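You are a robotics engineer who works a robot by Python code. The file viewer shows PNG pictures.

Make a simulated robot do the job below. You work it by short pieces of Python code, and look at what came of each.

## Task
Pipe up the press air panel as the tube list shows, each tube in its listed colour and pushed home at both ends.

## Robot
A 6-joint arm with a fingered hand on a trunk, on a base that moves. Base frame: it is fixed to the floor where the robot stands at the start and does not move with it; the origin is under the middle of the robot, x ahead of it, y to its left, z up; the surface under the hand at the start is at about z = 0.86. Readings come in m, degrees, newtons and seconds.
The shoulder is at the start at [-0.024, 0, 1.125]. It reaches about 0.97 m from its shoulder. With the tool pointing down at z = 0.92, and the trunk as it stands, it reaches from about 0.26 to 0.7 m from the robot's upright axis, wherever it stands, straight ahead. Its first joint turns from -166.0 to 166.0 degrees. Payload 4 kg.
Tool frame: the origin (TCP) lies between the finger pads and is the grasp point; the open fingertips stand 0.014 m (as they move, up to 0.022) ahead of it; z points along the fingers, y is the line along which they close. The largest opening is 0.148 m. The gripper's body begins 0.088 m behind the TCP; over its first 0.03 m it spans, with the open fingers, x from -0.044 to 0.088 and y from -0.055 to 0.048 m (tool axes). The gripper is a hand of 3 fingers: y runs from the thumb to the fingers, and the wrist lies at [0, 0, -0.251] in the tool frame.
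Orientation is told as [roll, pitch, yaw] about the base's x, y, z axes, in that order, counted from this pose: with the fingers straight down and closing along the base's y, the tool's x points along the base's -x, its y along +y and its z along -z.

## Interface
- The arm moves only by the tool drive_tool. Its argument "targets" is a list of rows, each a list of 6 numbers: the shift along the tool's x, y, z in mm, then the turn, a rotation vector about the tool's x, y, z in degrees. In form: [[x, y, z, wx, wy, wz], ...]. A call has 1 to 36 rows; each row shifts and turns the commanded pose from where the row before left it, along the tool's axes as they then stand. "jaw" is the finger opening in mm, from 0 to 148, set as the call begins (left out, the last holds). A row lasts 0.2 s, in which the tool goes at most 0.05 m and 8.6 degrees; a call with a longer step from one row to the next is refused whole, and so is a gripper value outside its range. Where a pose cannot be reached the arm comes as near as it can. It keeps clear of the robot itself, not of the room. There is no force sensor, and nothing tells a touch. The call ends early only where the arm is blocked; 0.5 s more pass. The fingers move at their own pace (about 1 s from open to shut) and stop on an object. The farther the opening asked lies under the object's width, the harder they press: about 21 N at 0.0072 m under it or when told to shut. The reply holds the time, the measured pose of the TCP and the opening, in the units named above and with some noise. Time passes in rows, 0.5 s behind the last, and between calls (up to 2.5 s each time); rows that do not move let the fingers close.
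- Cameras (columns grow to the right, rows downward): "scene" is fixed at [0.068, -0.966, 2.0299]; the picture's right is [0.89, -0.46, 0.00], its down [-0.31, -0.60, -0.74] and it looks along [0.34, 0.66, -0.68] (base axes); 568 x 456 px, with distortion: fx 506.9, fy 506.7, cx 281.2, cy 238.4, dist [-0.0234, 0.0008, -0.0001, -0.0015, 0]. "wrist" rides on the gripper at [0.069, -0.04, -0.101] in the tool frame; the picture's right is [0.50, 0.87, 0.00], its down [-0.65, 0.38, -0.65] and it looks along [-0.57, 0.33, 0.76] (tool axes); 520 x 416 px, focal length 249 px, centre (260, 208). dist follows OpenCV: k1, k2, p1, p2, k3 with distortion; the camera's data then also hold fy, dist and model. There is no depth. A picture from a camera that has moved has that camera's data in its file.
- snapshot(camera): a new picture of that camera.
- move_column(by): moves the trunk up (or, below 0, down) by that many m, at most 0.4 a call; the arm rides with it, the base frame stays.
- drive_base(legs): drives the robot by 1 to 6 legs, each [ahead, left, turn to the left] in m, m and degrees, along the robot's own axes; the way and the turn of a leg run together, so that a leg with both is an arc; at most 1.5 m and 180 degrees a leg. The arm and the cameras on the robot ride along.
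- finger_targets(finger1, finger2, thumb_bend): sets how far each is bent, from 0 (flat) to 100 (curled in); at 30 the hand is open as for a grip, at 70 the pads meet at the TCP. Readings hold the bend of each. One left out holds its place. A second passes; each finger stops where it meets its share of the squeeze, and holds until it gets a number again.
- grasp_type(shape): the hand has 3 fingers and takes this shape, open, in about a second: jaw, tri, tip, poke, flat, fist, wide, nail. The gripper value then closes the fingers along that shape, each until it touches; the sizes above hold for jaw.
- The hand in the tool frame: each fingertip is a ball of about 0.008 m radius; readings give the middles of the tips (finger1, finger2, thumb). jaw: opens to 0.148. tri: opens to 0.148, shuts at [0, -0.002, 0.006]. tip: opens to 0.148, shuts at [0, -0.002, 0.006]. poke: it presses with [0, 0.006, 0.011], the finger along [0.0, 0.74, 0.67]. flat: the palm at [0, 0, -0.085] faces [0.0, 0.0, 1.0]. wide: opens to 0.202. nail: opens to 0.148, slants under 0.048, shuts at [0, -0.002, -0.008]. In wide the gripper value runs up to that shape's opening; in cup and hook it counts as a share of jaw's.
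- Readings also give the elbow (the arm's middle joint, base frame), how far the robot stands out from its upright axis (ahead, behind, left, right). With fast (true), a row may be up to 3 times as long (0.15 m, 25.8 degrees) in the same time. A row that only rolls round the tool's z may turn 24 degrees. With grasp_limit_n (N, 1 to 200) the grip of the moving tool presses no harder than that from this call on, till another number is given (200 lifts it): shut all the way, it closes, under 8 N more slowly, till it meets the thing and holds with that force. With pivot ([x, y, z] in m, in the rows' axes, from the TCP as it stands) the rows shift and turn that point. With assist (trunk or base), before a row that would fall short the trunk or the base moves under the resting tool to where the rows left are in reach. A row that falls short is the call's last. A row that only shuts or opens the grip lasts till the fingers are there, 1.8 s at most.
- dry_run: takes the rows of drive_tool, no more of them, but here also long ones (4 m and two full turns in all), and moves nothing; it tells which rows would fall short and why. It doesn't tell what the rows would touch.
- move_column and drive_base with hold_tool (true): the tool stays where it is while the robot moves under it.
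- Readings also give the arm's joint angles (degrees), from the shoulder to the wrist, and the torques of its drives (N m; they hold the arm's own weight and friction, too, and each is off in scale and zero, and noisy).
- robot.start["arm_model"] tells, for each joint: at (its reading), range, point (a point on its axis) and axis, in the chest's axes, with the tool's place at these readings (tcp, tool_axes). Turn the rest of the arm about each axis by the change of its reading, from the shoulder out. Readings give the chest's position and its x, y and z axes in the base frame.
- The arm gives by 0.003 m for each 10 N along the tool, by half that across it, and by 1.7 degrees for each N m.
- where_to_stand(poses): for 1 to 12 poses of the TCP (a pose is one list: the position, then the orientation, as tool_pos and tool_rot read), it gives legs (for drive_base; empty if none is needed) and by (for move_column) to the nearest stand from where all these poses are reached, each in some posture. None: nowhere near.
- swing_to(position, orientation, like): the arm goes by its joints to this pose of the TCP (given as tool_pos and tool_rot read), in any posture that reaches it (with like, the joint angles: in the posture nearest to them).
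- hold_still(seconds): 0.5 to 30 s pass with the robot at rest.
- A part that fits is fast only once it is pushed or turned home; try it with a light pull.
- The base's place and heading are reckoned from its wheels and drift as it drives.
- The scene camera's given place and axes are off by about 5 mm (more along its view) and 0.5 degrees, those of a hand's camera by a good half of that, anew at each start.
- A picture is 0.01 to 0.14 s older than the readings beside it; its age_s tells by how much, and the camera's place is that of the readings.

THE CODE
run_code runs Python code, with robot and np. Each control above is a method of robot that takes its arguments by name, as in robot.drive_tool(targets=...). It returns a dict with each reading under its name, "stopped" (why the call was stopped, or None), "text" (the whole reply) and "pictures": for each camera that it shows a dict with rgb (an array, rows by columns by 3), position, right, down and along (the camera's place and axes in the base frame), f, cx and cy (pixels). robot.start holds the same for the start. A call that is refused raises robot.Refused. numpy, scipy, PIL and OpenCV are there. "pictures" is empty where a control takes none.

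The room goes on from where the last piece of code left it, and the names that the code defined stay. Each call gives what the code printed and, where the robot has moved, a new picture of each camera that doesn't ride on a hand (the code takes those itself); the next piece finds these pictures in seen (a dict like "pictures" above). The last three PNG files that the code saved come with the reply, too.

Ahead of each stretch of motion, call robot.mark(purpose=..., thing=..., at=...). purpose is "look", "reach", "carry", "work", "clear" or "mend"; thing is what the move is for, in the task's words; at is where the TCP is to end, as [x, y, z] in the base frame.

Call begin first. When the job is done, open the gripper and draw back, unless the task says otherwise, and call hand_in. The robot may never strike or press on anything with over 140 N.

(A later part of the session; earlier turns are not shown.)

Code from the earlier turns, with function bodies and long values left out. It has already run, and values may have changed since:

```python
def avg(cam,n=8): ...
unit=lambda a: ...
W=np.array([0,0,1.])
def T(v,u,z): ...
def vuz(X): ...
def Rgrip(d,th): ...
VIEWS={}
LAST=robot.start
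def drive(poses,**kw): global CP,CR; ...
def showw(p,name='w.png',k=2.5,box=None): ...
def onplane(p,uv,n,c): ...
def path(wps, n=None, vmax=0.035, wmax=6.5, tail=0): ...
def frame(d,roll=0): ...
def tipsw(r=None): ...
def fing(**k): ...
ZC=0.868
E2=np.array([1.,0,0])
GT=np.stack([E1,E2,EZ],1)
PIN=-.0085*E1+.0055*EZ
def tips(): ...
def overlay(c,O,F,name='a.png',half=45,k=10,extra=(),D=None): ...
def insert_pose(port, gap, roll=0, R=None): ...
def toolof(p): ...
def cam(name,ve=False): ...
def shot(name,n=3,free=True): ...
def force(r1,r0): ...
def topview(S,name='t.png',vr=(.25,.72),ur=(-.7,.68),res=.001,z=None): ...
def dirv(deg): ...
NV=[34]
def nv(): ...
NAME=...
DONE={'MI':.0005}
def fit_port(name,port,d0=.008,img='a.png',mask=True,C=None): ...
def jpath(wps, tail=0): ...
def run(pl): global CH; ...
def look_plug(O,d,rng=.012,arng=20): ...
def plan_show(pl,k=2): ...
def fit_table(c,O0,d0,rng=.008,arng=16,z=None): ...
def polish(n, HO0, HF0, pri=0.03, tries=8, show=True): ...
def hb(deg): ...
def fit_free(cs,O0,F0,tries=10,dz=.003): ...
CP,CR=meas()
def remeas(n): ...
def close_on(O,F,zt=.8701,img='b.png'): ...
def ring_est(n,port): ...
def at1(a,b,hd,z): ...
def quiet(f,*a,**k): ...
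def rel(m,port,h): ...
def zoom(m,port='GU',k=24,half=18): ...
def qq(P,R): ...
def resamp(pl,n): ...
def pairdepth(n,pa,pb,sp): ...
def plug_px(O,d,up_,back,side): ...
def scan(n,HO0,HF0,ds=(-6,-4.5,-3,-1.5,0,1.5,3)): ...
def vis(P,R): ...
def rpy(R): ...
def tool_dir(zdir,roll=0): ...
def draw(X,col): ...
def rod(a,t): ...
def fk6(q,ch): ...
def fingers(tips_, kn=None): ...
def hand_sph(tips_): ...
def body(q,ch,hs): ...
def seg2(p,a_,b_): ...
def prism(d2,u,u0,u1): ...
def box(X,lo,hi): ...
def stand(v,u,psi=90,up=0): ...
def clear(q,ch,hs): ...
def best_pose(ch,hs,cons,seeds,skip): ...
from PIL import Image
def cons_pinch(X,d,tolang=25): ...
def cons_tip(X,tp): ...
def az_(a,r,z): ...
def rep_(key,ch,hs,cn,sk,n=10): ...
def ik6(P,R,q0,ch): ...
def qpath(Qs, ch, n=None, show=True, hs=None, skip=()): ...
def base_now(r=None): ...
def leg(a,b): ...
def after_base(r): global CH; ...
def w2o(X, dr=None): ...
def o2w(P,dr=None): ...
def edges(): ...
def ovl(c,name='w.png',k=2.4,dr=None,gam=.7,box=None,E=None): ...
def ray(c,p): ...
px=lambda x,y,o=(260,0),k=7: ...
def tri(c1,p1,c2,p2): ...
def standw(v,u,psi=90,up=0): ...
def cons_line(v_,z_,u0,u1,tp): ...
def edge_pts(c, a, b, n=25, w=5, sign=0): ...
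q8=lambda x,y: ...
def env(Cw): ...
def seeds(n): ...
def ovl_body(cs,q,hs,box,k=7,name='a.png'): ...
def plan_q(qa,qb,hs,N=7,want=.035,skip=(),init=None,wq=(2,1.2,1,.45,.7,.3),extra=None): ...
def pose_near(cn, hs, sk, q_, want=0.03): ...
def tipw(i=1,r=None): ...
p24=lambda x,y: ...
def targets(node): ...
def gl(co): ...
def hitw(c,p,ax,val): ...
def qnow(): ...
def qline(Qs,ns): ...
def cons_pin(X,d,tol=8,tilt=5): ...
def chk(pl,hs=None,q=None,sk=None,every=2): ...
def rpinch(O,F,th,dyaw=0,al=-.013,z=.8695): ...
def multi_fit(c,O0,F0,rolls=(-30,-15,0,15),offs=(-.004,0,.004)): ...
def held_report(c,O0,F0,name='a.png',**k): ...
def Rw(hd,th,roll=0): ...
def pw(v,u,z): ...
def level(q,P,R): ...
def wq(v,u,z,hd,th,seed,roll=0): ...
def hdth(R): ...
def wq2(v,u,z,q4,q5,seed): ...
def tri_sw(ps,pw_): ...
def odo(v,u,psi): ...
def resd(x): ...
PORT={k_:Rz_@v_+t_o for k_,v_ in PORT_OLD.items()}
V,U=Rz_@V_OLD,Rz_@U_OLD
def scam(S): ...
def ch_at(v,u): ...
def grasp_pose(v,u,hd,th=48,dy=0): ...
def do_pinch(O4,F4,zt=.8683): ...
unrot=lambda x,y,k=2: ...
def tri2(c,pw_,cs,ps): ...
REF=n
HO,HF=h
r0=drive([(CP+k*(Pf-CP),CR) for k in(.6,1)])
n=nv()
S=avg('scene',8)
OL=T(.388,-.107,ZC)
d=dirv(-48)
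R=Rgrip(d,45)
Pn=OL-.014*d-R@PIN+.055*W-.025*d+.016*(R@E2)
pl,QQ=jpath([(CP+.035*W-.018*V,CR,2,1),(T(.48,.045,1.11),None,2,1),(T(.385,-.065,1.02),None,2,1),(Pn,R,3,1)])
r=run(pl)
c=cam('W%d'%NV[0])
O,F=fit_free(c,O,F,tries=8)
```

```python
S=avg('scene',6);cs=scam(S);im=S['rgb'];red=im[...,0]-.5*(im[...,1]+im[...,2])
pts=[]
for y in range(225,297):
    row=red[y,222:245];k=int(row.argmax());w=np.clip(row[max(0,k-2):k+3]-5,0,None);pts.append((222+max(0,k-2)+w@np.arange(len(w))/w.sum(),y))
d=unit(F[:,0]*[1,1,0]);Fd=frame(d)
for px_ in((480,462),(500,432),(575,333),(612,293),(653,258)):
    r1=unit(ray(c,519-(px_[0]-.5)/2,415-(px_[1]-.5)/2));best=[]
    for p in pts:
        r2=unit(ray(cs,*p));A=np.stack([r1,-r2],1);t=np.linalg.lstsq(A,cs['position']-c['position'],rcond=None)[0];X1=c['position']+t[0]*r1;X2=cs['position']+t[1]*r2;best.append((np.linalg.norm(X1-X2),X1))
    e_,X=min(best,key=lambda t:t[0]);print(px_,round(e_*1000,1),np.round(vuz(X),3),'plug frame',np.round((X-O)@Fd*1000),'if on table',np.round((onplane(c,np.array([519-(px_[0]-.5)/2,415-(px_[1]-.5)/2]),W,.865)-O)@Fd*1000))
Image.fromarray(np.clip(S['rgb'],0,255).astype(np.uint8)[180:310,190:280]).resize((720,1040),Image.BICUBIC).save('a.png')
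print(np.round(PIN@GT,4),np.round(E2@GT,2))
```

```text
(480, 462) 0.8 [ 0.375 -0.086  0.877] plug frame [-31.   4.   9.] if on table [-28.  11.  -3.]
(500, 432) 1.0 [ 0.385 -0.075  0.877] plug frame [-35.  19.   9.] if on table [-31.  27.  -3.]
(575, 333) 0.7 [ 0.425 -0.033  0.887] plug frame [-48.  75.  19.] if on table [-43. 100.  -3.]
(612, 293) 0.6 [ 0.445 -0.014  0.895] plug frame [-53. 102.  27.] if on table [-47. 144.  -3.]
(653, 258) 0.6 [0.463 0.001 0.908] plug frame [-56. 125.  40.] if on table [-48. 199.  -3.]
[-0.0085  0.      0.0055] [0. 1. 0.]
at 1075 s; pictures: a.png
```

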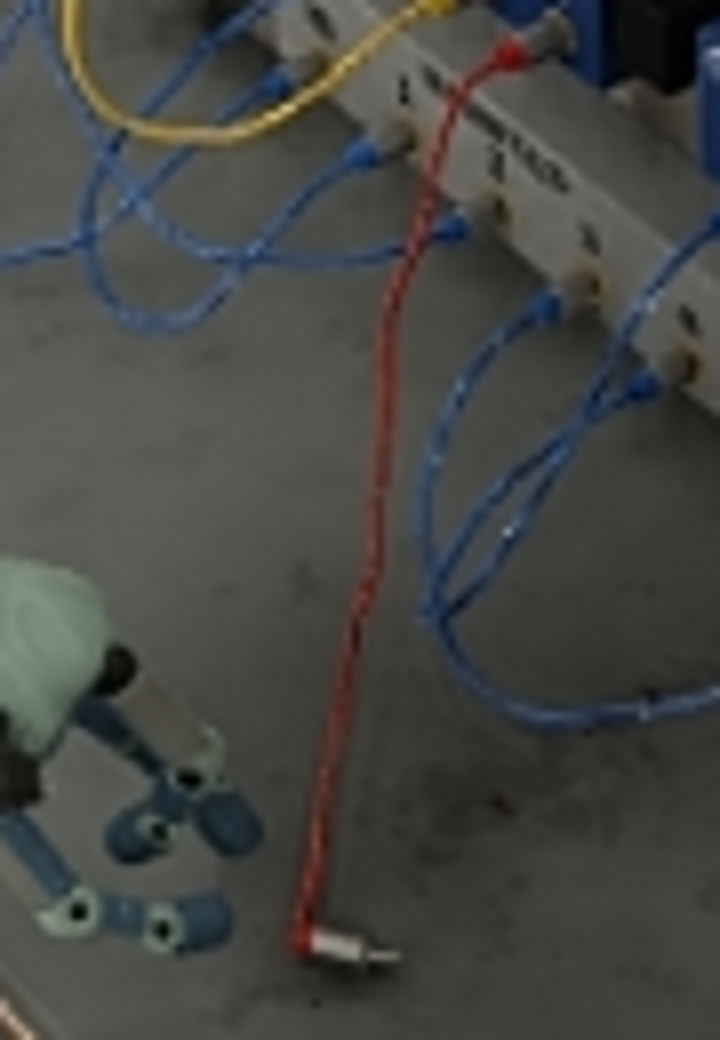

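```python
R=Rgrip(d,46);t=np.mean(LAST['fingertips'][:2],0);Pg=O-.0115*d-R@t;Pg[2]=.8712-(R@t)[2];print(qq(Pg,R),np.round(vuz(Pg),4))
robot.mark(purpose='reach',thing='red tube, second end',at=[float(x) for x in Pg])
r=run(path([(Pg+.022*W+.001*d+.002*(R@E2),R,2.2),(Pg,R,2.3)]));tips()
n=nv();shot(n,6,free=False);c=cam(n);O4,F4=fit_free(c,O,F,tries=8);overlay(c,O4,F4,'a.png');Fd=frame(unit(F4[:,0]*[1,1,0]));print('tips rel',np.round((tipsw()[:2]-O4)@Fd*1000,1).tolist());showw(VIEWS[n],'b.png',2)
```

```text
[[-47, 42, 106, -70, 56, -32], [-47, 42, 106, 110, -56, 148]] [ 0.3843 -0.1077  0.8833]
t 1076.5 stop None tcp [ 0.384  -0.1063  0.8826] err mm [-0.3  1.4 -0.7] deg [ 0.11 -0.17  0.  ] q [-47.4  42.4 106.3 109.8 -56.3 148.4] tq [ -1.85 -20.6   -3.68  -0.32  -0.51   0.08] bend [62.0, 62.0, 96.0] op 0.0277
tips [[-11.0, 19.1, 5.8], [-11.7, -19.8, 5.5], [-26.4, -0.7, -29.2]] world [[0.3661, -0.1139, 0.8706], [0.3983, -0.092, 0.8704], [0.3631, -0.073, 0.8839]]
7.23 [ 0.3883 -0.1129  0.8687] centre z 0.8688 dir -57.0 pitch -0.6
7.22 [ 0.3883 -0.113   0.8687] centre z 0.8687 dir -57.0 pitch -0.4
7.22 [ 0.3884 -0.1129  0.8686] centre z 0.8686 dir -57.0 pitch -0.4
7.21 [ 0.3888 -0.1131  0.868 ] centre z 0.8680 dir -57.2 pitch 0.3
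7.21 [ 0.3889 -0.1131  0.8679] centre z 0.8678 dir -57.4 pitch 0.5
tips rel [[-11.3, -19.1, 1.9], [-12.1, 19.8, 1.7]]
at 1077 s; pictures: scene, a.png, b.png
```

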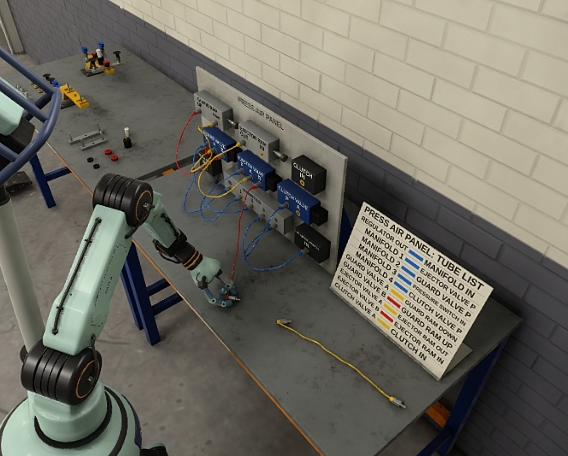

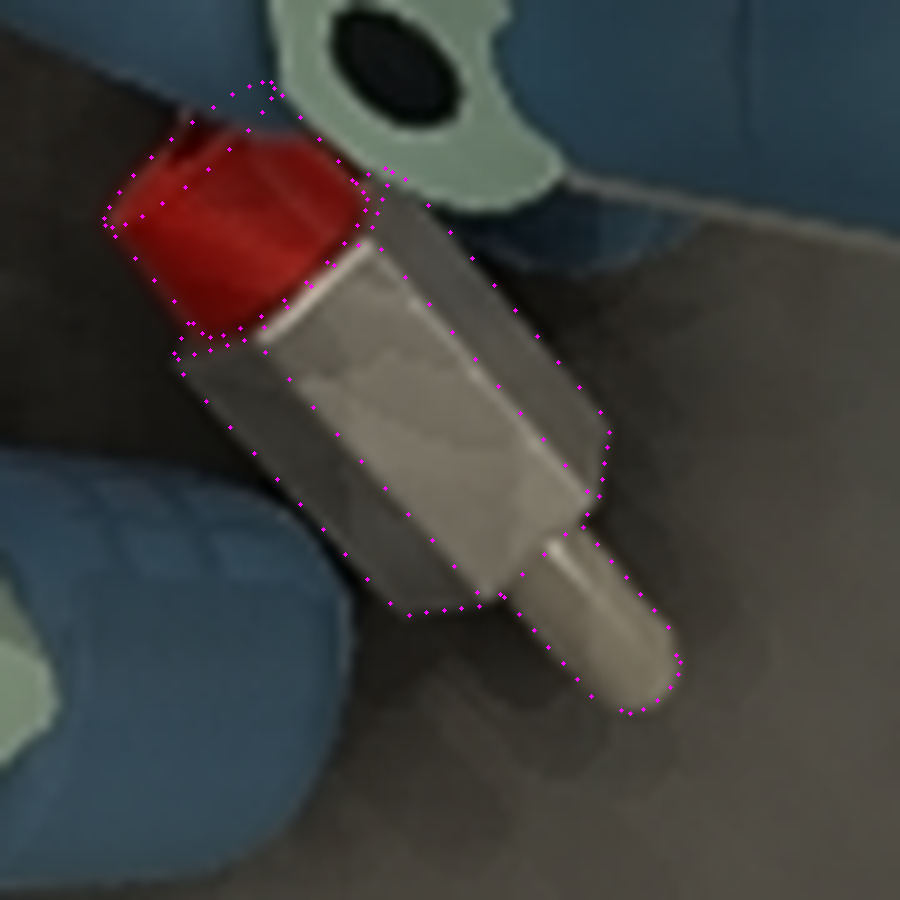

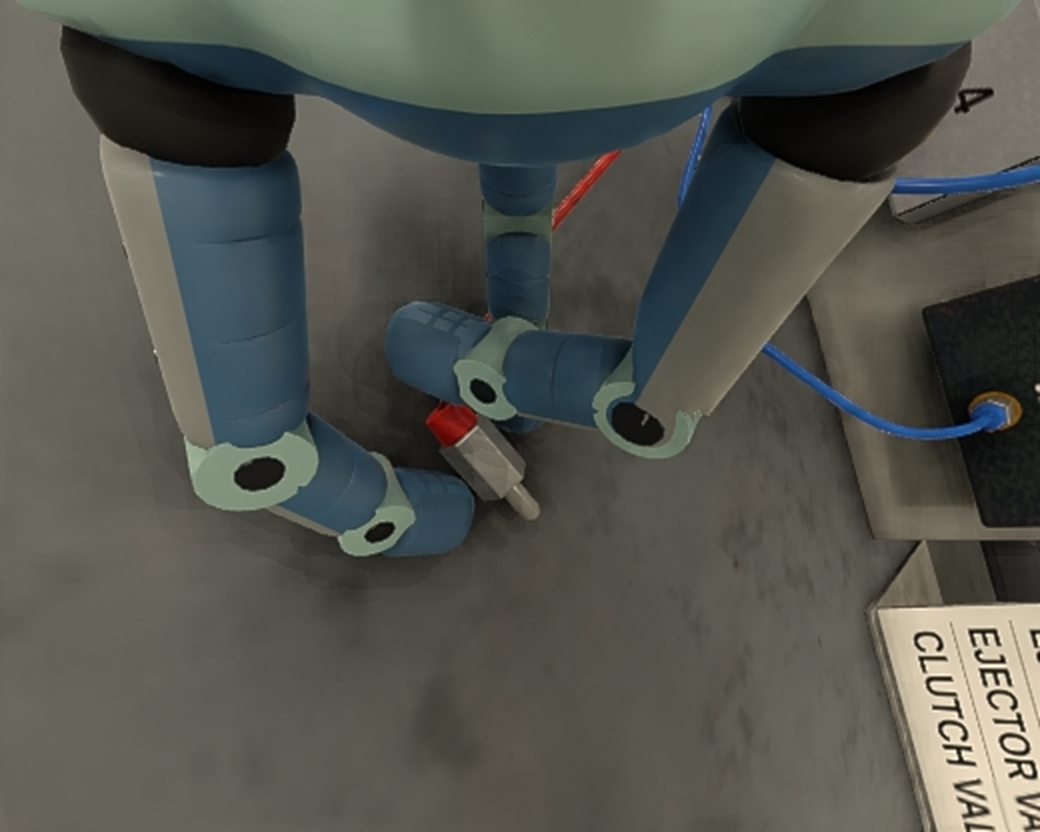

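```python
do_pinch(O4,F4,zt=.8682)
showw(VIEWS[REF],'a.png',2)
```

```text
t 1077.6 stop None tcp [ 0.3838 -0.1063  0.8826] err mm [-0.5  1.4 -0.7] deg [ 0.19 -0.11  0.  ] q [-47.4  42.4 106.3 109.8 -56.3 148.4] tq [ -1.71 -20.21  -3.81  -0.26  -0.58   0.1 ] bend [65.0, 65.0, 97.0] op 0.0272
tips [[-8.5, 14.8, 6.0], [-8.8, -14.5, 5.4], [-26.4, -0.7, -29.2]] world [[0.3706, -0.113, 0.8723], [0.3947, -0.0965, 0.8726], [0.3629, -0.073, 0.884]]
0.8724181580154544 -0.004
t 1078.4 stop None tcp [ 0.3832 -0.1069  0.8793] err mm [-1.1  0.8  0. ] deg [ 0.19 -0.11  0.  ] q [-47.4  42.8 106.2 109.6 -56.2 148.8] tq [ -1.73 -19.86  -3.51  -0.14  -0.4    0.1 ] bend [65.0, 65.0, 97.0] op 0.0272
settled [[-9.2, -15.7, 0.2], [-8.5, 14.1, 1.1]] [-0.2156  0.1032 -1.0412]
t 1079.7 stop None tcp [ 0.3844 -0.1064  0.8796] err mm [0.1 1.3 0.3] deg [ 0.03 -0.22  0.  ] q [-47.4  42.8 106.3 109.6 -56.3 148.7] tq [ -2.17 -18.78  -3.3   -0.11   0.26   0.13] bend [65.0, 65.0, 97.0] op 0.029
tips [[-6.7, 13.3, 7.2], [-7.1, -12.9, 8.1], [-26.4, -0.7, -29.2]] world [[0.3736, -0.1141, 0.8697], [0.3957, -0.1001, 0.8689], [0.3634, -0.0731, 0.8808]]
tip distance 26.2
held: score 7.87 pitch up 4.4 yaw left -0.0 roll -1.6; pinch in plug frame [-11.5  -0.1   2.4] tip(tool) [ 9.1  0.1 27.5] spread [0.0, 0.0, 0.3, 0.5]
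at 1080 s; pictures: scene, b.png, a.png
```

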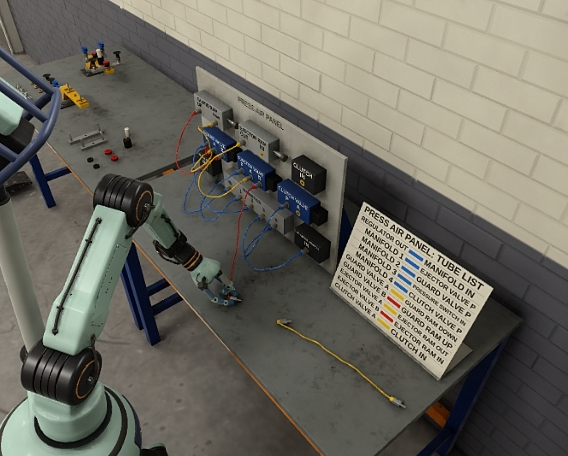

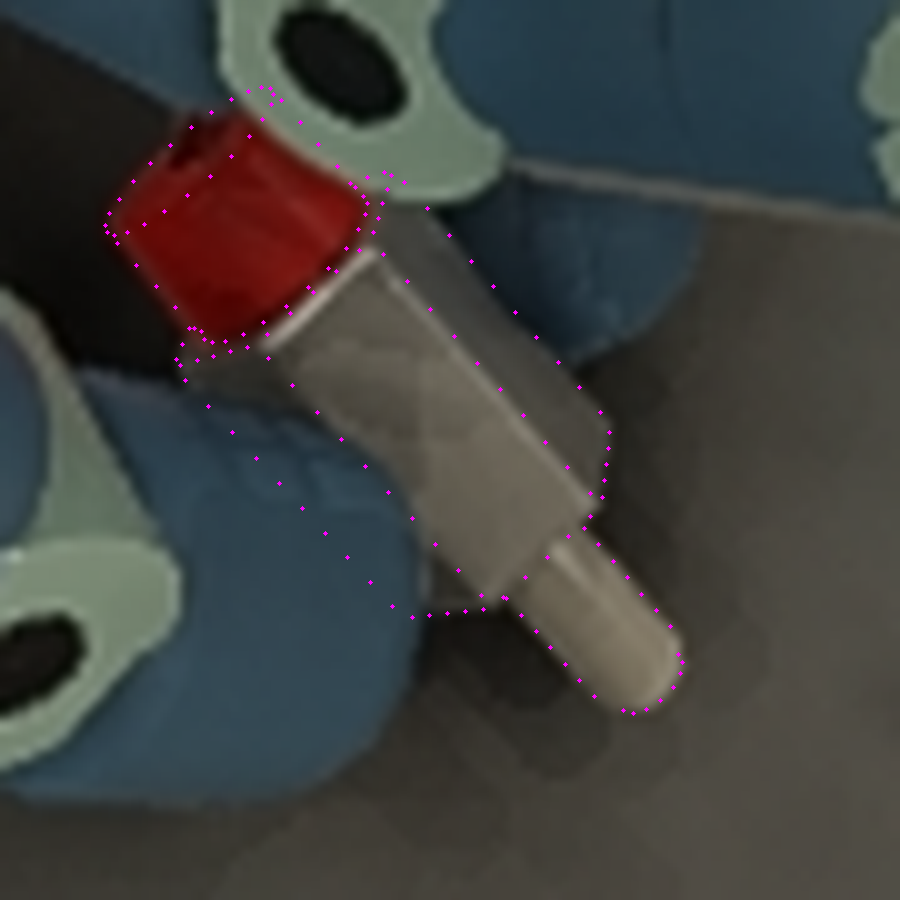

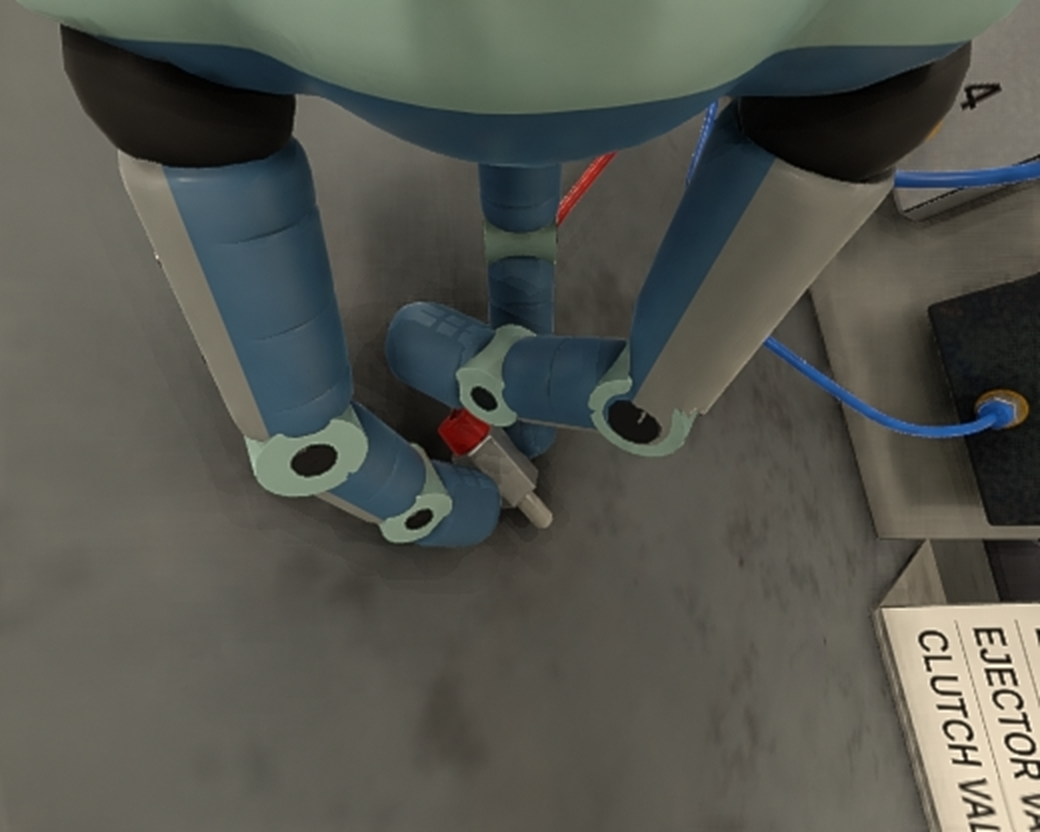

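```python
Pg,Rg=insert_pose('EI',.013,0)
robot.mark(purpose='carry',thing='red tube, second end, to EJECTOR RAM IN',at=[float(x) for x in Pg])
r=run(path([(CP+.012*W+.001*U,CR,1.5),(CP+.05*W+.008*U+.001*V,CR,2)]));tips()
n=nv();shot(n,8);c=cam(n);h=polish(n,HO,HF,pri=.05);P,R=c['T'];overlay(c,P+R@h[0],R@h[1],'a.png');showw(VIEWS[n],'b.png',2)
```

```text
t 1081.1 stop None tcp [ 0.385  -0.0983  0.9302] err mm [-0.3  1.4  0.9] deg [ 0.19 -0.11  0.  ] q [-48.6  37.  106.1 114.  -59.  142.6] tq [ -1.45 -19.13  -4.94  -0.39  -0.64   0.05] bend [68.0, 70.0, 100.0] op 0.0289
tips [[-5.7, 10.4, 7.1], [-9.8, -2.6, 5.7], [-26.1, -0.2, -30.9]] world [[0.3769, -0.1049, 0.9211], [0.3857, -0.0945, 0.9192], [0.3631, -0.0644, 0.933]]
 2.84 pitch 3.5 yaw 3.9 [-14.1   0.2   5.2] [ 7.7  2.2 30.2]
 2.83 pitch 5.1 yaw 4.0 [-15.3   0.4   5.4] [ 9.1  2.2 30.7]
 2.64 pitch 2.9 yaw -0.2 [-13.3  -0.3   1.6] [ 9.5  3.7 27.4]
 2.62 pitch 2.8 yaw -1.0 [-11.8  -0.1   0.6] [ 9.2  4.3 25.6]
at 1081 s; pictures: scene, a.png, b.png
```

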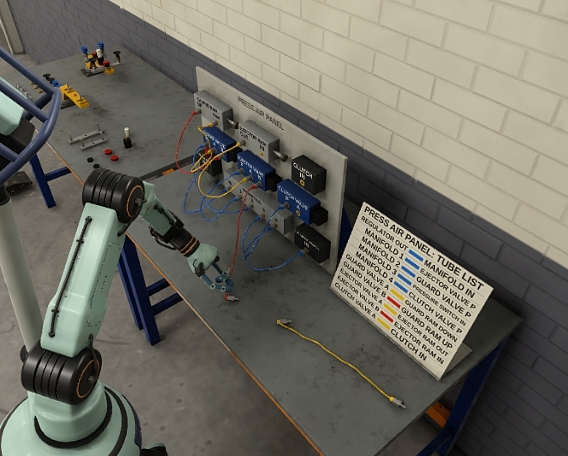

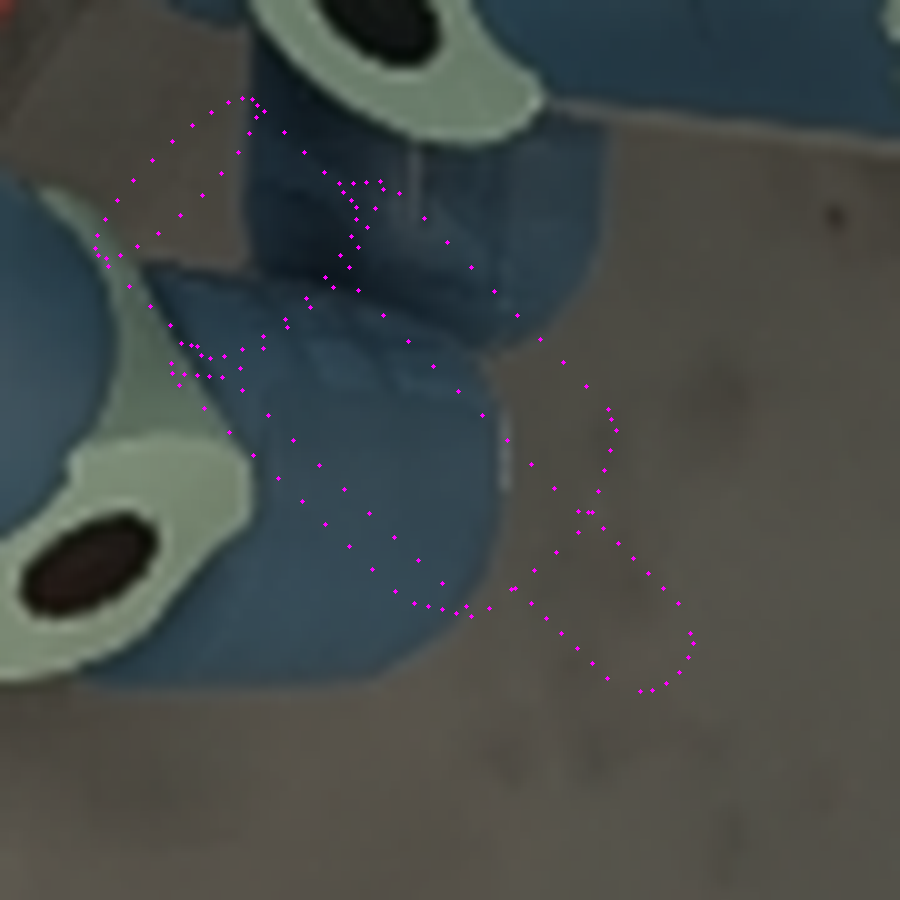

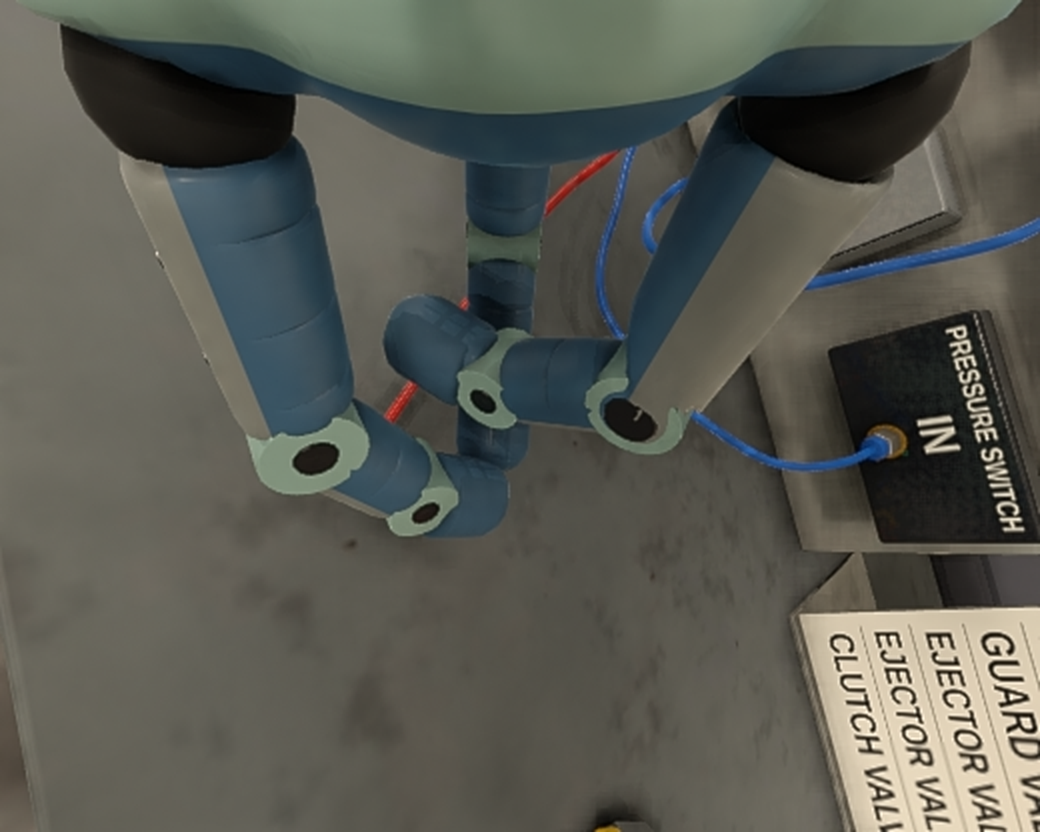

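```python
S=avg('scene',8);topview(S,'t.png',vr=(.30,.50),ur=(-.22,.06),res=.00028)
# how the earlier pinches looked just before lifting
rows=[]
for k in range(1,NV[0]+1):
    nn='W%d'%k
    if nn not in VIEWS: continue
    rr=VIEWS[nn]['r'];t=np.array(rr['fingertips']);g=np.linalg.norm(t[0]-t[1]);P,R=cam(nn)['T'];z=(P+t[:2]@R.T)[:,2]
    if .022<g<.0305 and z.mean()<.876 and z.mean()>.86:
        nx=[VIEWS['W%d'%j] for j in range(k+1,k+4) if 'W%d'%j in VIEWS];g2=[1000*np.linalg.norm(np.array(v['r']['fingertips'][0])-v['r']['fingertips'][1]) for v in nx];z2=[toolof(v)[0][2] for v in nx]
        print(nn,'gap %.1f'%(g*1000),np.round(z,4),hdth(R),np.round(t[:2]@GT*1000,1).tolist(),'tq5 %.2f'%rr['joint torques'][5],'next',np.round(g2,1),np.round(z2,3))
```

```text
W22 gap 26.0 [0.8727 0.8729] (-89, 50, 0) [[-5.0, 12.5, 8.2], [-5.5, -13.5, 7.3]] tq5 0.84 next [26. 26. 26.] [0.954 0.95  0.954]
W35 gap 25.8 [0.8762 0.8684] (35, 50, 0) [[-1.5, 8.8, 5.0], [-7.7, -15.8, 9.7]] tq5 0.74 next [28.1 39.3 26.4] [0.881 0.881 0.881]
W36 gap 28.1 [0.8701 0.8785] (35, 50, 0) [[-8.0, 19.5, 6.7], [0.6, -7.1, 3.9]] tq5 0.80 next [39.3 26.4 26.4] [0.881 0.881 0.954]
W38 gap 26.4 [0.8726 0.8691] (31, 50, 0) [[-4.4, 12.5, 7.6], [-8.5, -13.6, 8.0]] tq5 0.79 next [26.4 26.4 25.8] [0.954 0.955 0.956]
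W47 gap 25.2 [0.8706 0.8703] (-80, 50, 0) [[-7.3, 12.6, 8.4], [-7.3, -12.6, 8.8]] tq5 0.94 next [25.7 25.7 23.2] [0.956 0.958 0.959]
W56 gap 25.8 [0.8723 0.872 ] (101, 50, 0) [[-5.1, 12.9, 6.9], [-5.7, -12.9, 6.6]] tq5 -0.67 next [25.2 25.2 25. ] [1.076 1.077 1.078]
W65 gap 27.8 [0.8681 0.8717] (90, 50, 0) [[-8.6, 19.5, 8.4], [-6.2, -8.0, 5.5]] tq5 -0.30 next [36.9 22.5 32.9] [0.88  0.882 0.882]
W67 gap 22.5 [0.8736 0.8754] (90, 50, 0) [[-6.3, 10.6, 6.2], [-2.8, -11.6, 7.6]] tq5 0.30 next [32.9 26.7 27.6] [0.882 0.879 0.953]
W69 gap 26.7 [0.8695 0.8687] (95, 50, 0) [[-6.6, 14.1, 7.5], [-6.7, -12.6, 8.5]] tq5 -0.52 next [27.6 27.6 27. ] [0.953 0.954 0.955]
W80 gap 27.6 [0.8689 0.8731] (-114, 50, 0) [[-6.6, 18.5, 8.4], [-4.4, -8.7, 4.3]] tq5 0.62 next [36.2 29.8 27.1] [0.879 0.881 0.879]
W82 gap 29.8 [0.8716 0.8712] (-111, 50, 0) [[-8.0, 15.2, 5.4], [-8.2, -14.6, 5.7]] tq5 0.85 next [27.1 27.6 26.8] [0.879 1.075 1.077]
W83 gap 27.1 [0.8679 0.87  ] (-111, 50, 0) [[-8.0, 15.1, 8.1], [-5.9, -11.9, 7.3]] tq5 0.29 next [27.6 26.8 26.8] [1.075 1.077 1.077]
W90 gap 25.7 [0.8697 0.8687] (46, 50, 0) [[-5.4, 13.0, 8.8], [-6.5, -12.7, 9.1]] tq5 -0.64 next [25.7 25.7] [1.075 1.075]
W102 gap 28.8 [0.8683 0.8684] (105, 50, 0) [[-9.3, 14.4, 7.3], [-9.5, -14.4, 7.0]] tq5 -0.26 next [26.8 27.1 27.1] [0.896 0.954 0.953]
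W115 gap 26.3 [0.8683 0.8685] (-91, 50, 0) [[-7.9, 13.0, 7.4], [-7.1, -13.3, 8.0]] tq5 0.16 next [26. 26. 26.] [0.953 0.953 0.953]
W136 gap 27.4 [0.8672 0.8675] (91, 50, 0) [[-7.6, 14.4, 7.6], [-6.7, -13.0, 8.2]] tq5 0.33 next [27.3 27.3 27.3] [0.953 0.953 0.957]
W149 gap 26.9 [0.8692 0.8689] (-99, 50, 0) [[-5.9, 13.8, 8.7], [-6.5, -13.1, 8.3]] tq5 0.63 next [27.7 27.7 27.7] [1.073 1.073 1.074]
W161 gap 26.7 [0.8688 0.8686] (101, 50, 0) [[-5.9, 13.2, 8.4], [-5.8, -13.5, 8.8]] tq5 -0.66 next [27.2 27.2 27.2] [1.073 1.073 1.072]
W172 gap 26.8 [0.8702 0.8709] (-89, 50, 0) [[-6.4, 13.6, 7.8], [-5.6, -13.2, 7.7]] tq5 0.84 next [25.8 25.8 25.8] [1.193 1.193 1.194]
W183 gap 26.9 [0.8701 0.8714] (94, 50, 0) [[-5.7, 14.5, 9.1], [-5.0, -12.4, 7.9]] tq5 -0.68 next [24.5 24.5 24.5] [1.073 1.073 1.073]
W199 gap 29.2 [0.8684 0.8679] (-101, 50, 0) [[-6.5, 14.3, 7.4], [-6.2, -14.9, 8.6]] tq5 0.04 next [27.6 32.  32. ] [0.97  0.887 0.887]
W204 gap 24.7 [0.8712 0.8678] (-59, 50, 0) [[-7.4, 12.7, 6.9], [-13.2, -11.3, 5.3]] tq5 0.25 next [24.7 24.7 41.2] [0.882 0.882 0.887]
W205 gap 24.7 [0.8717 0.8682] (-59, 50, 0) [[-7.4, 12.7, 6.9], [-13.2, -11.3, 5.3]] tq5 0.25 next [24.7 41.2 41.2] [0.882 0.887 0.887]
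W206 gap 24.7 [0.8717 0.8683] (-59, 50, 0) [[-7.4, 12.7, 6.9], [-13.2, -11.3, 5.3]] tq5 0.25 next [41.2 41.2 30.1] [0.887 0.887 0.879]
W209 gap 30.1 [0.8692 0.8679] (-59, 50, 0) [[-8.2, 15.4, 5.5], [-8.8, -14.7, 6.8]] tq5 0.87 next [30.1 30.1 30.1] [0.96  0.961 0.686]
W224 gap 29.4 [0.868  0.8678] (78, 50, 0) [[-8.4, 14.1, 7.7], [-8.4, -15.3, 7.9]] tq5 0.10 next [26.3 26.3 26.3] [1.073 1.074 1.074]
W239 gap 27.3 [0.8721 0.8692] (-29, 50, 0) [[-3.6, 12.0, 7.1], [-6.1, -15.1, 8.7]] tq5 -0.51 next [15.5 15.5 38.3] [1.192 1.192 0.911]
W246 gap 26.7 [0.8698 0.8694] (60, 50, 0) [[-7.0, 12.8, 7.5], [-7.3, -13.9, 7.7]] tq5 0.77 next [26.7 26.5 26.5] [0.88  0.92  1.201]
W247 gap 26.7 [0.8698 0.8693] (60, 50, 0) [[-7.0, 12.8, 7.5], [-7.3, -13.9, 7.7]] tq5 0.77 next [26.5 26.5 26.5] [0.92  1.201 1.189]
W277 gap 26.6 [0.8713 0.8713] (-92, 50, 0) [[-6.1, 13.5, 8.1], [-6.0, -13.1, 8.1]] tq5 -0.23 next [26.  26.  32.3] [0.881 0.88  0.881]
W278 gap 26.0 [0.8702 0.872 ] (-92, 50, 0) [[-7.6, 12.6, 7.1], [-5.5, -13.3, 6.7]] tq5 -0.21 next [26.  32.3 35.4] [0.88  0.881 0.879]
W279 gap 26.0 [0.8701 0.8719] (-92, 50, 0) [[-7.6, 12.6, 7.1], [-5.5, -13.3, 6.7]] tq5 -0.21 next [32.3 35.4 25.3] [0.881 0.879 0.877]
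W282 gap 25.3 [0.8678 0.8678] (-95, 50, 0) [[-5.9, 12.8, 7.9], [-6.2, -12.5, 7.5]] tq5 0.29 next [26.4 25.6 25.6] [1.12  1.135 1.214]
W308 gap 28.4 [0.8681 0.8685] (-58, 47, 0) [[-3.5, 12.5, 10.3], [-5.1, -15.8, 8.0]] tq5 -0.72 next [28.4 27.9 39.5] [0.877 0.919 0.88 ]
W309 gap 28.4 [0.8677 0.8681] (-59, 47, 0) [[-3.5, 12.5, 10.3], [-5.1, -15.8, 8.0]] tq5 -0.72 next [27.9 39.5 37.9] [0.919 0.88  0.881]
W313 gap 27.4 [0.8686 0.8677] (-75, 48, 0) [[-6.5, 13.1, 7.6], [-7.2, -14.3, 8.1]] tq5 0.36 next [26.1 25.7 25.7] [0.924 1.196 1.196]
W346 gap 28.5 [0.8694 0.8707] (103, 58, 0) [[-7.6, 14.9, 6.8], [-6.0, -13.6, 6.8]] tq5 0.10 next [26.1 26.1 37.3] [0.922 0.922 0.882]
W350 gap 27.0 [0.871  0.8707] (107, 55, 0) [[-4.6, 12.7, 8.4], [-5.5, -14.3, 7.6]] tq5 -0.43 next [27.  30.3 28.2] [0.914 0.878 0.879]
W352 gap 30.3 [0.8681 0.8694] (107, 55, 0) [[-8.1, 14.9, 6.5], [-6.8, -15.4, 6.0]] tq5 0.07 next [28.2 26.  26. ] [0.879 0.912 1.348]
W353 gap 28.2 [0.8681 0.8681] (107, 55, 0) [[-6.7, 14.2, 9.0], [-6.9, -14.0, 8.6]] tq5 0.10 next [26.  26.  26.5] [0.912 1.348 1.325]
W362 gap 29.9 [0.8691 0.87  ] (112, 44, 0) [[-8.3, 15.6, 4.8], [-7.4, -14.3, 4.3]] tq5 -0.24 next [23.7 21.4 38.7] [0.878 0.91  0.91 ]
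W363 gap 23.7 [0.8708 0.8685] (112, 44, 0) [[-4.2, 11.7, 6.4], [-8.1, -11.7, 5.8]] tq5 0.19 next [21.4 38.7 33. ] [0.91  0.91  0.882]
W367 gap 27.8 [0.8712 0.8692] (110, 47, 0) [[-6.9, 11.7, 5.0], [-8.8, -16.0, 5.9]] tq5 -0.13 next [27.1 28.  28. ] [0.878 0.913 1.34 ]
W368 gap 27.1 [0.8685 0.8697] (110, 47, 0) [[-6.0, 14.9, 8.1], [-6.2, -12.1, 6.0]] tq5 -0.02 next [28.  28.  27.9] [0.913 1.34  0.895]
W376 gap 28.2 [0.8707 0.8705] (-45, 48, 0) [[-5.6, 13.8, 7.4], [-5.4, -14.4, 7.9]] tq5 -0.62 next [24.7 30.5 30.6] [0.92  0.881 0.88 ]
W380 gap 26.6 [0.8694 0.8687] (-45, 48, 0) [[-6.3, 18.3, 8.0], [-7.2, -8.3, 7.9]] tq5 -0.02 next [14.2 38.5 38.5] [0.918 0.918 0.884]
W385 gap 26.9 [0.8703 0.8698] (-45, 50, 0) [[-4.8, 13.6, 8.4], [-6.1, -13.3, 7.7]] tq5 -0.81 next [26.5 26.4 26.4] [0.929 1.214 1.311]
W425 gap 26.2 [0.8695 0.8686] (-57, 46, 0) [[-6.7, 13.3, 7.2], [-7.1, -12.9, 8.1]] tq5 0.26 next [13.7] [0.93]
at 1081 s; pictures: t.png
```

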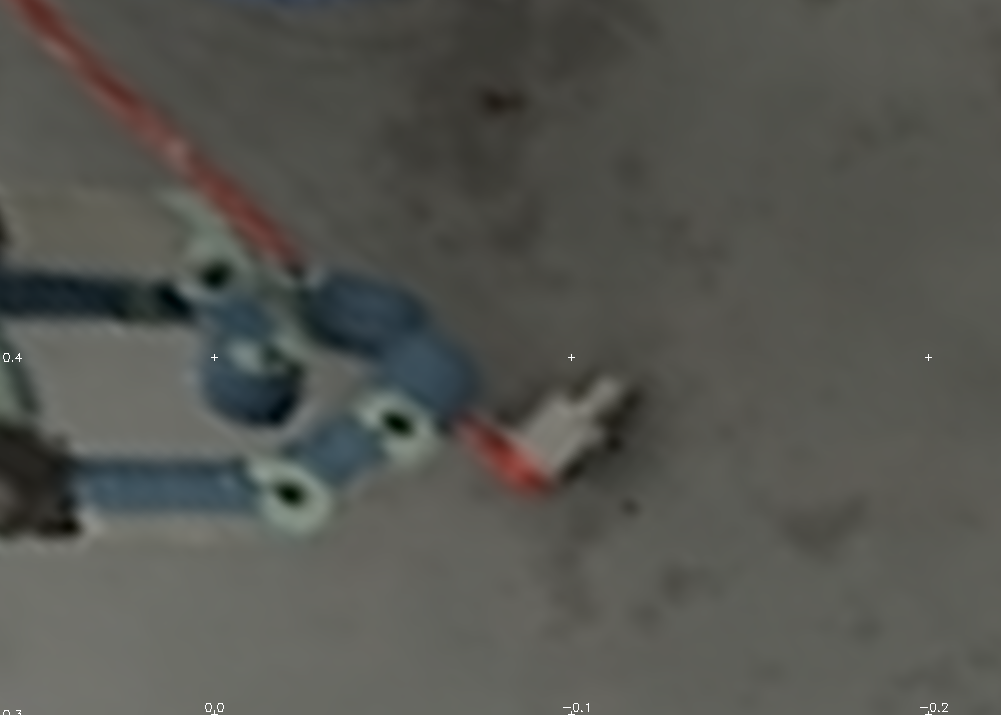

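```python
O=O4+.0036*U-.002*V;O[2]=ZC;d=dirv(-52);R=Rgrip(d,51)
robot.mark(purpose='mend',thing='red tube: take the second plug again',at=[float(x) for x in O+.015*W])
fing(finger1=62.3,finger2=62.3)
t=np.mean(LAST['fingertips'][:2],0);Pg=O-.0115*d-R@t;Pg[2]=.8722-(R@t)[2];print(qq(Pg,R),np.round(vuz(Pg),4))
r=run(path([(Pg+.018*W-.003*d+.001*(R@E2),R,2.6)]));tips()
n=nv();shot(n,6,free=False);c=cam(n);O5,F5=fit_table(c,O,d,.008,12);O4,F4=fit_free(c,O5,F5,tries=8);overlay(c,O4,F4,'a.png');Fd=frame(unit(F4[:,0]*[1,1,0]));print('tips rel',np.round((tipsw()[:2]-O4)@Fd*1000,1).tolist());showw(VIEWS[n],'b.png',2)
```

```text
t 1082.4 stop None tcp [ 0.3848 -0.0984  0.9303] err mm [-0.4  1.4  1. ] deg [ 0.19 -0.11  0.  ] q [-48.7  37.  106.1 114.  -59.  142.6] tq [ -1.62 -19.79  -4.64  -0.29  -0.57   0.09] bend [62.0, 62.0, 97.0] op 0.0278
tips [[-11.0, 19.9, 5.8], [-10.7, -19.4, 6.1], [-26.5, 0.2, -29.6]] world [[0.3663, -0.1063, 0.9183], [0.3994, -0.0852, 0.9184], [0.363, -0.0652, 0.9319]]
[[-50, 43, 109, -77, 59, -27], [-50, 43, 109, 103, -59, 153]] [ 0.3807 -0.1019  0.8844]
t 1083.7 stop None tcp [ 0.3786 -0.0976  0.904 ] err mm [0.5 2.5 1.6] deg [ 0.34 -0.11 -0.15] q [-50.4  40.7 109.8 104.5 -59.7 151.5] tq [ -1.8  -20.13  -3.65  -0.18  -0.61   0.05] bend [62.0, 62.0, 97.0] op 0.0278
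tips [[-11.0, 19.9, 5.8], [-10.7, -19.4, 6.1], [-26.5, 0.2, -29.6]] world [[0.3614, -0.1079, 0.8917], [0.3927, -0.0841, 0.892], [0.3541, -0.0664, 0.9022]]
plug [ 0.3874 -0.1097  0.8677] dir -51.9 roll -34.4 score 7.05
6.59 [ 0.3897 -0.11    0.8645] centre z 0.8641 dir -52.9 pitch 2.0
6.50 [ 0.3879 -0.1097  0.8671] centre z 0.8669 dir -52.3 pitch 0.9
6.45 [ 0.388  -0.1097  0.8669] centre z 0.8667 dir -52.3 pitch 0.8
6.45 [ 0.3879 -0.1097  0.867 ] centre z 0.8668 dir -52.3 pitch 0.9
6.45 [ 0.3878 -0.1097  0.8671] centre z 0.8670 dir -52.2 pitch 0.8
tips rel [[-18.8, -21.3, 27.2], [-18.9, 18.0, 27.5]]
at 1084 s; pictures: scene, a.png, b.png
```

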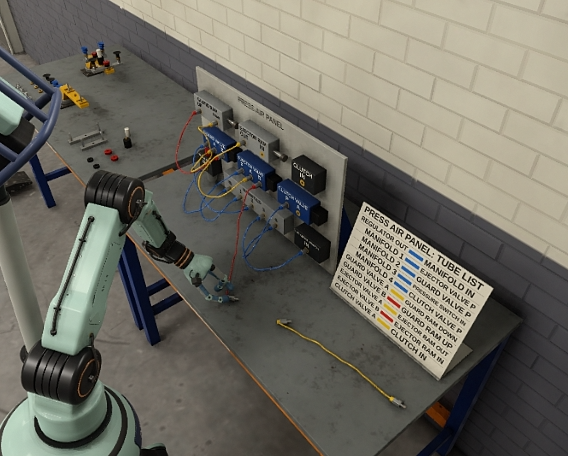

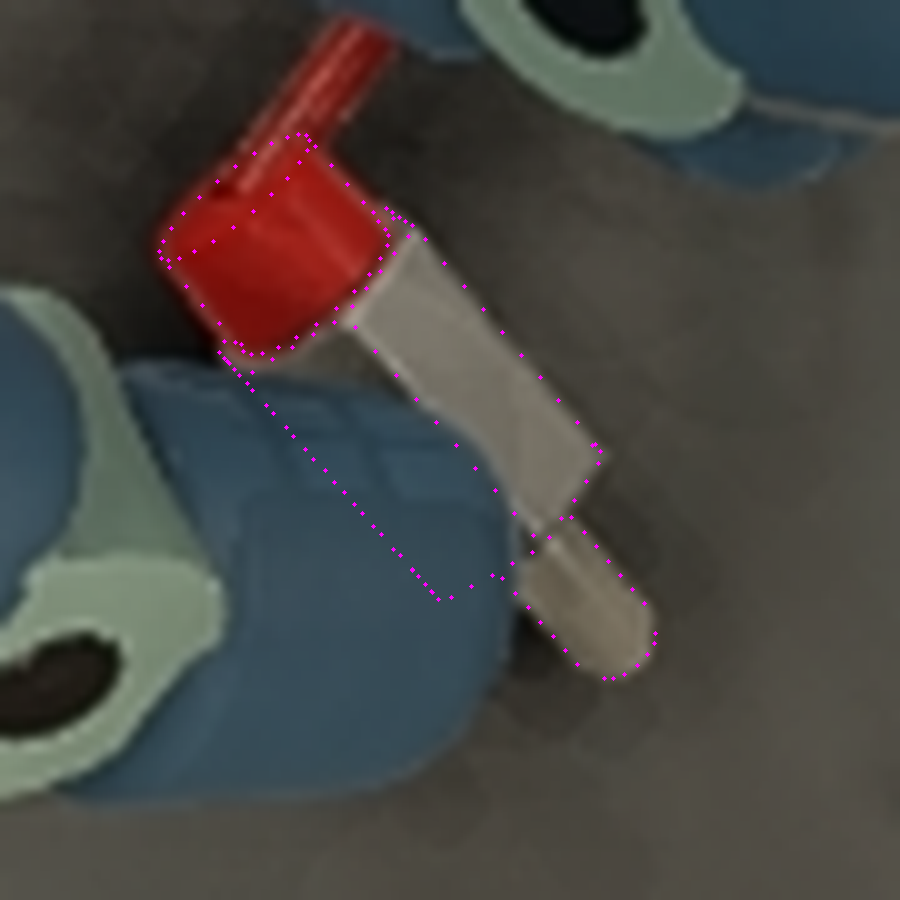

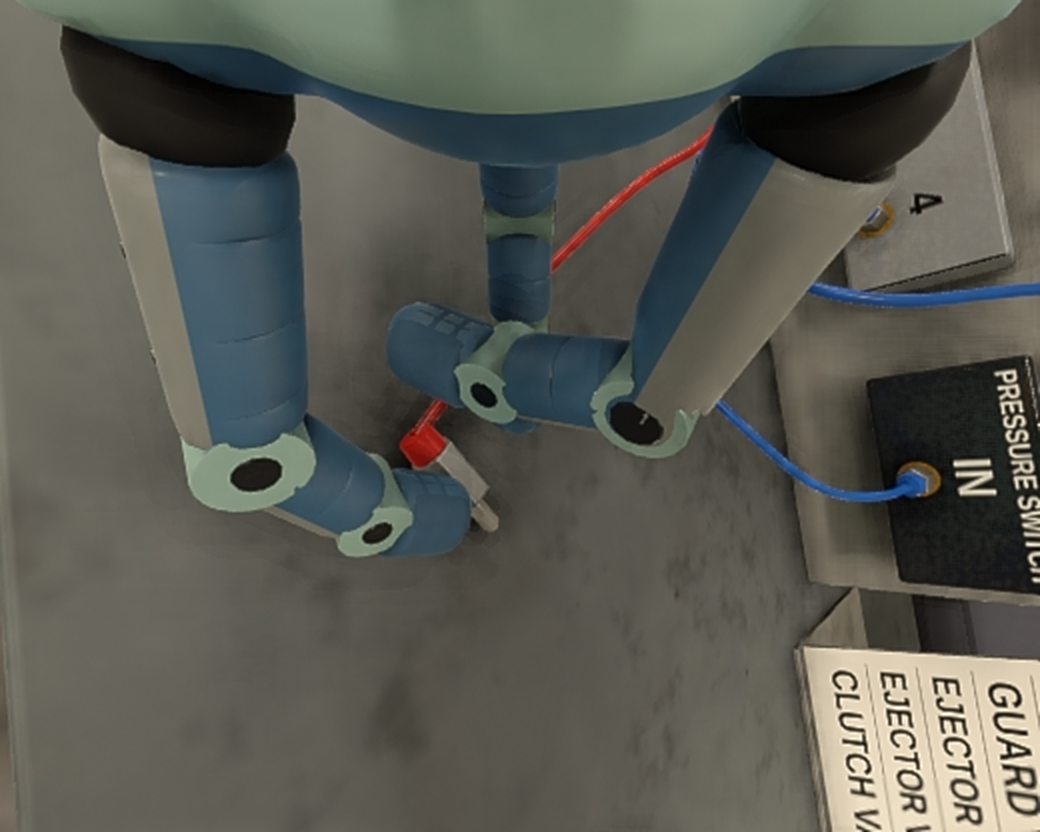

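```python
O=O5;F=F5;d=unit(F5[:,0]*[1,1,0]);Fd=frame(d);P,Rm=cam(n)['T'];t=np.mean(LAST['fingertips'][:2],0);rel_=(P+Rm@t-O)@Fd;print(np.round(rel_*1000,1))
dl=Fd@np.array([-.0110-rel_[0],-rel_[1],0]);dl[2]=.8712-(CP+CR@t)[2]-.0005;print(np.round(dl@Fd*1000,1))
r=run(path([(CP+dl*[1,1,.55],CR,1.5),(CP+dl,CR,1.6)]));tips()
n=nv();shot(n,6,free=False);c=cam(n);O4,F4=fit_free(c,O,F,tries=8);overlay(c,O4,F4,'a.png');Fd=frame(unit(F4[:,0]*[1,1,0]));print('tips rel',np.round((tipsw()[:2]-O4)@Fd*1000,1).tolist())
```

```text
[-17.8   0.7  23.9]
[  6.8  -0.7 -19.5]
t 1084.8 stop None tcp [ 0.3826 -0.1031  0.8821] err mm [ 0.9  2.7 -0.8] deg [ 0.34 -0.11 -0.15] q [-49.2  43.4 109.1 102.5 -58.7 153.5] tq [ -1.78 -20.14  -3.47  -0.26  -0.59   0.06] bend [62.0, 62.0, 96.0] op 0.0278
tips [[-11.0, 19.9, 5.8], [-10.7, -19.4, 6.1], [-26.5, 0.2, -29.6]] world [[0.3654, -0.1133, 0.8698], [0.3967, -0.0896, 0.8701], [0.3581, -0.0719, 0.8803]]
6.76 [ 0.3878 -0.1094  0.8669] centre z 0.8669 dir -51.4 pitch 0.1
6.76 [ 0.3878 -0.1094  0.8668] centre z 0.8668 dir -51.5 pitch 0.1
6.76 [ 0.3877 -0.1094  0.867 ] centre z 0.8670 dir -51.4 pitch 0.1
6.76 [ 0.3879 -0.1094  0.8667] centre z 0.8667 dir -51.5 pitch 0.0
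6.76 [ 0.3876 -0.1094  0.8671] centre z 0.8671 dir -51.3 pitch -0.2
tips rel [[-10.9, -19.9, 2.9], [-10.0, 19.4, 3.2]]
at 1085 s; pictures: scene, a.png
```

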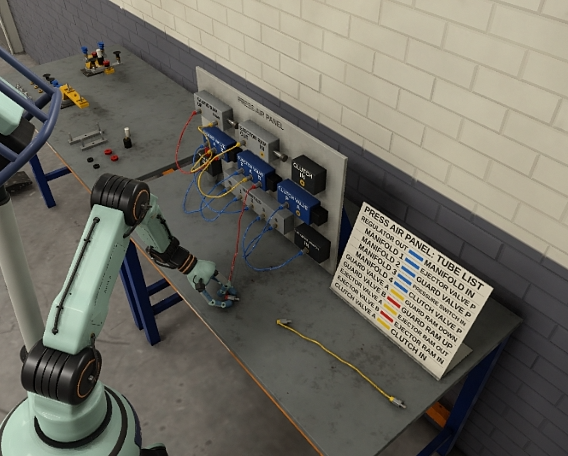

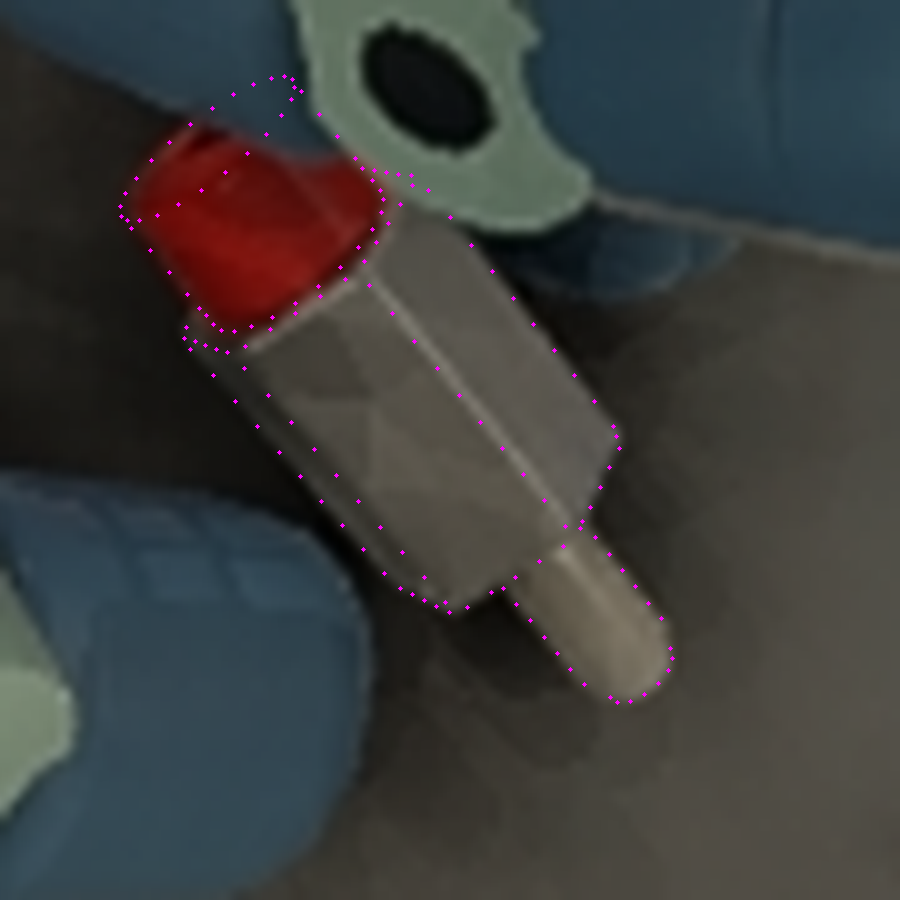

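```python
do_pinch(O4,F4,zt=.8686)
```

```text
t 1085.9 stop None tcp [ 0.3825 -0.1033  0.8822] err mm [ 0.8  2.5 -0.7] deg [ 0.34 -0.11 -0.15] q [-49.2  43.4 109.1 102.5 -58.6 153.5] tq [ -2.04 -19.99  -3.64  -0.25  -0.65   0.06] bend [65.0, 65.0, 97.0] op 0.027
tips [[-9.2, 14.7, 5.8], [-9.3, -15.0, 6.2], [-26.5, 0.2, -29.6]] world [[0.3702, -0.1112, 0.8713], [0.3938, -0.0932, 0.8712], [0.358, -0.0721, 0.8804]]
0.871185477510224 -0.002585477510223977
t 1086.6 stop None tcp [ 0.382  -0.1065  0.8815] err mm [ 0.3 -0.6  1.2] deg [ 0.34 -0.11 -0.15] q [-49.1  43.6 109.2 102.2 -58.5 153.8] tq [ -1.62 -19.88  -3.45  -0.16  -0.59   0.13] bend [65.0, 65.0, 97.0] op 0.0269
settled [[-7.2, -17.6, 4.3], [-6.8, 12.4, 3.6]] [ 0.1619 -0.5912 -0.9001]
t 1087.8 stop None tcp [ 0.3819 -0.1067  0.8818] err mm [ 0.1 -0.9  1.5] deg [ 0.34 -0.11 -0.15] q [-49.1  43.6 109.2 102.2 -58.5 153.8] tq [ -1.99 -19.34  -3.24  -0.16  -0.21   0.09] bend [66.0, 65.0, 95.0] op 0.0288
tips [[-6.2, 12.1, 8.1], [-7.2, -13.7, 7.4], [-26.5, 0.2, -29.6]] world [[0.3738, -0.116, 0.8718], [0.3935, -0.0992, 0.8716], [0.3574, -0.0755, 0.88]]
tip distance 25.8
held: score 7.89 pitch up -1.4 yaw left 4.8 roll -34.9; pinch in plug frame [-8.1 -0.2  2.9] tip(tool) [ 5.1 -1.1 26.5] spread [0.0, 0.1, 0.1, 0.1]
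at 1088 s; pictures: scene, b.png
```

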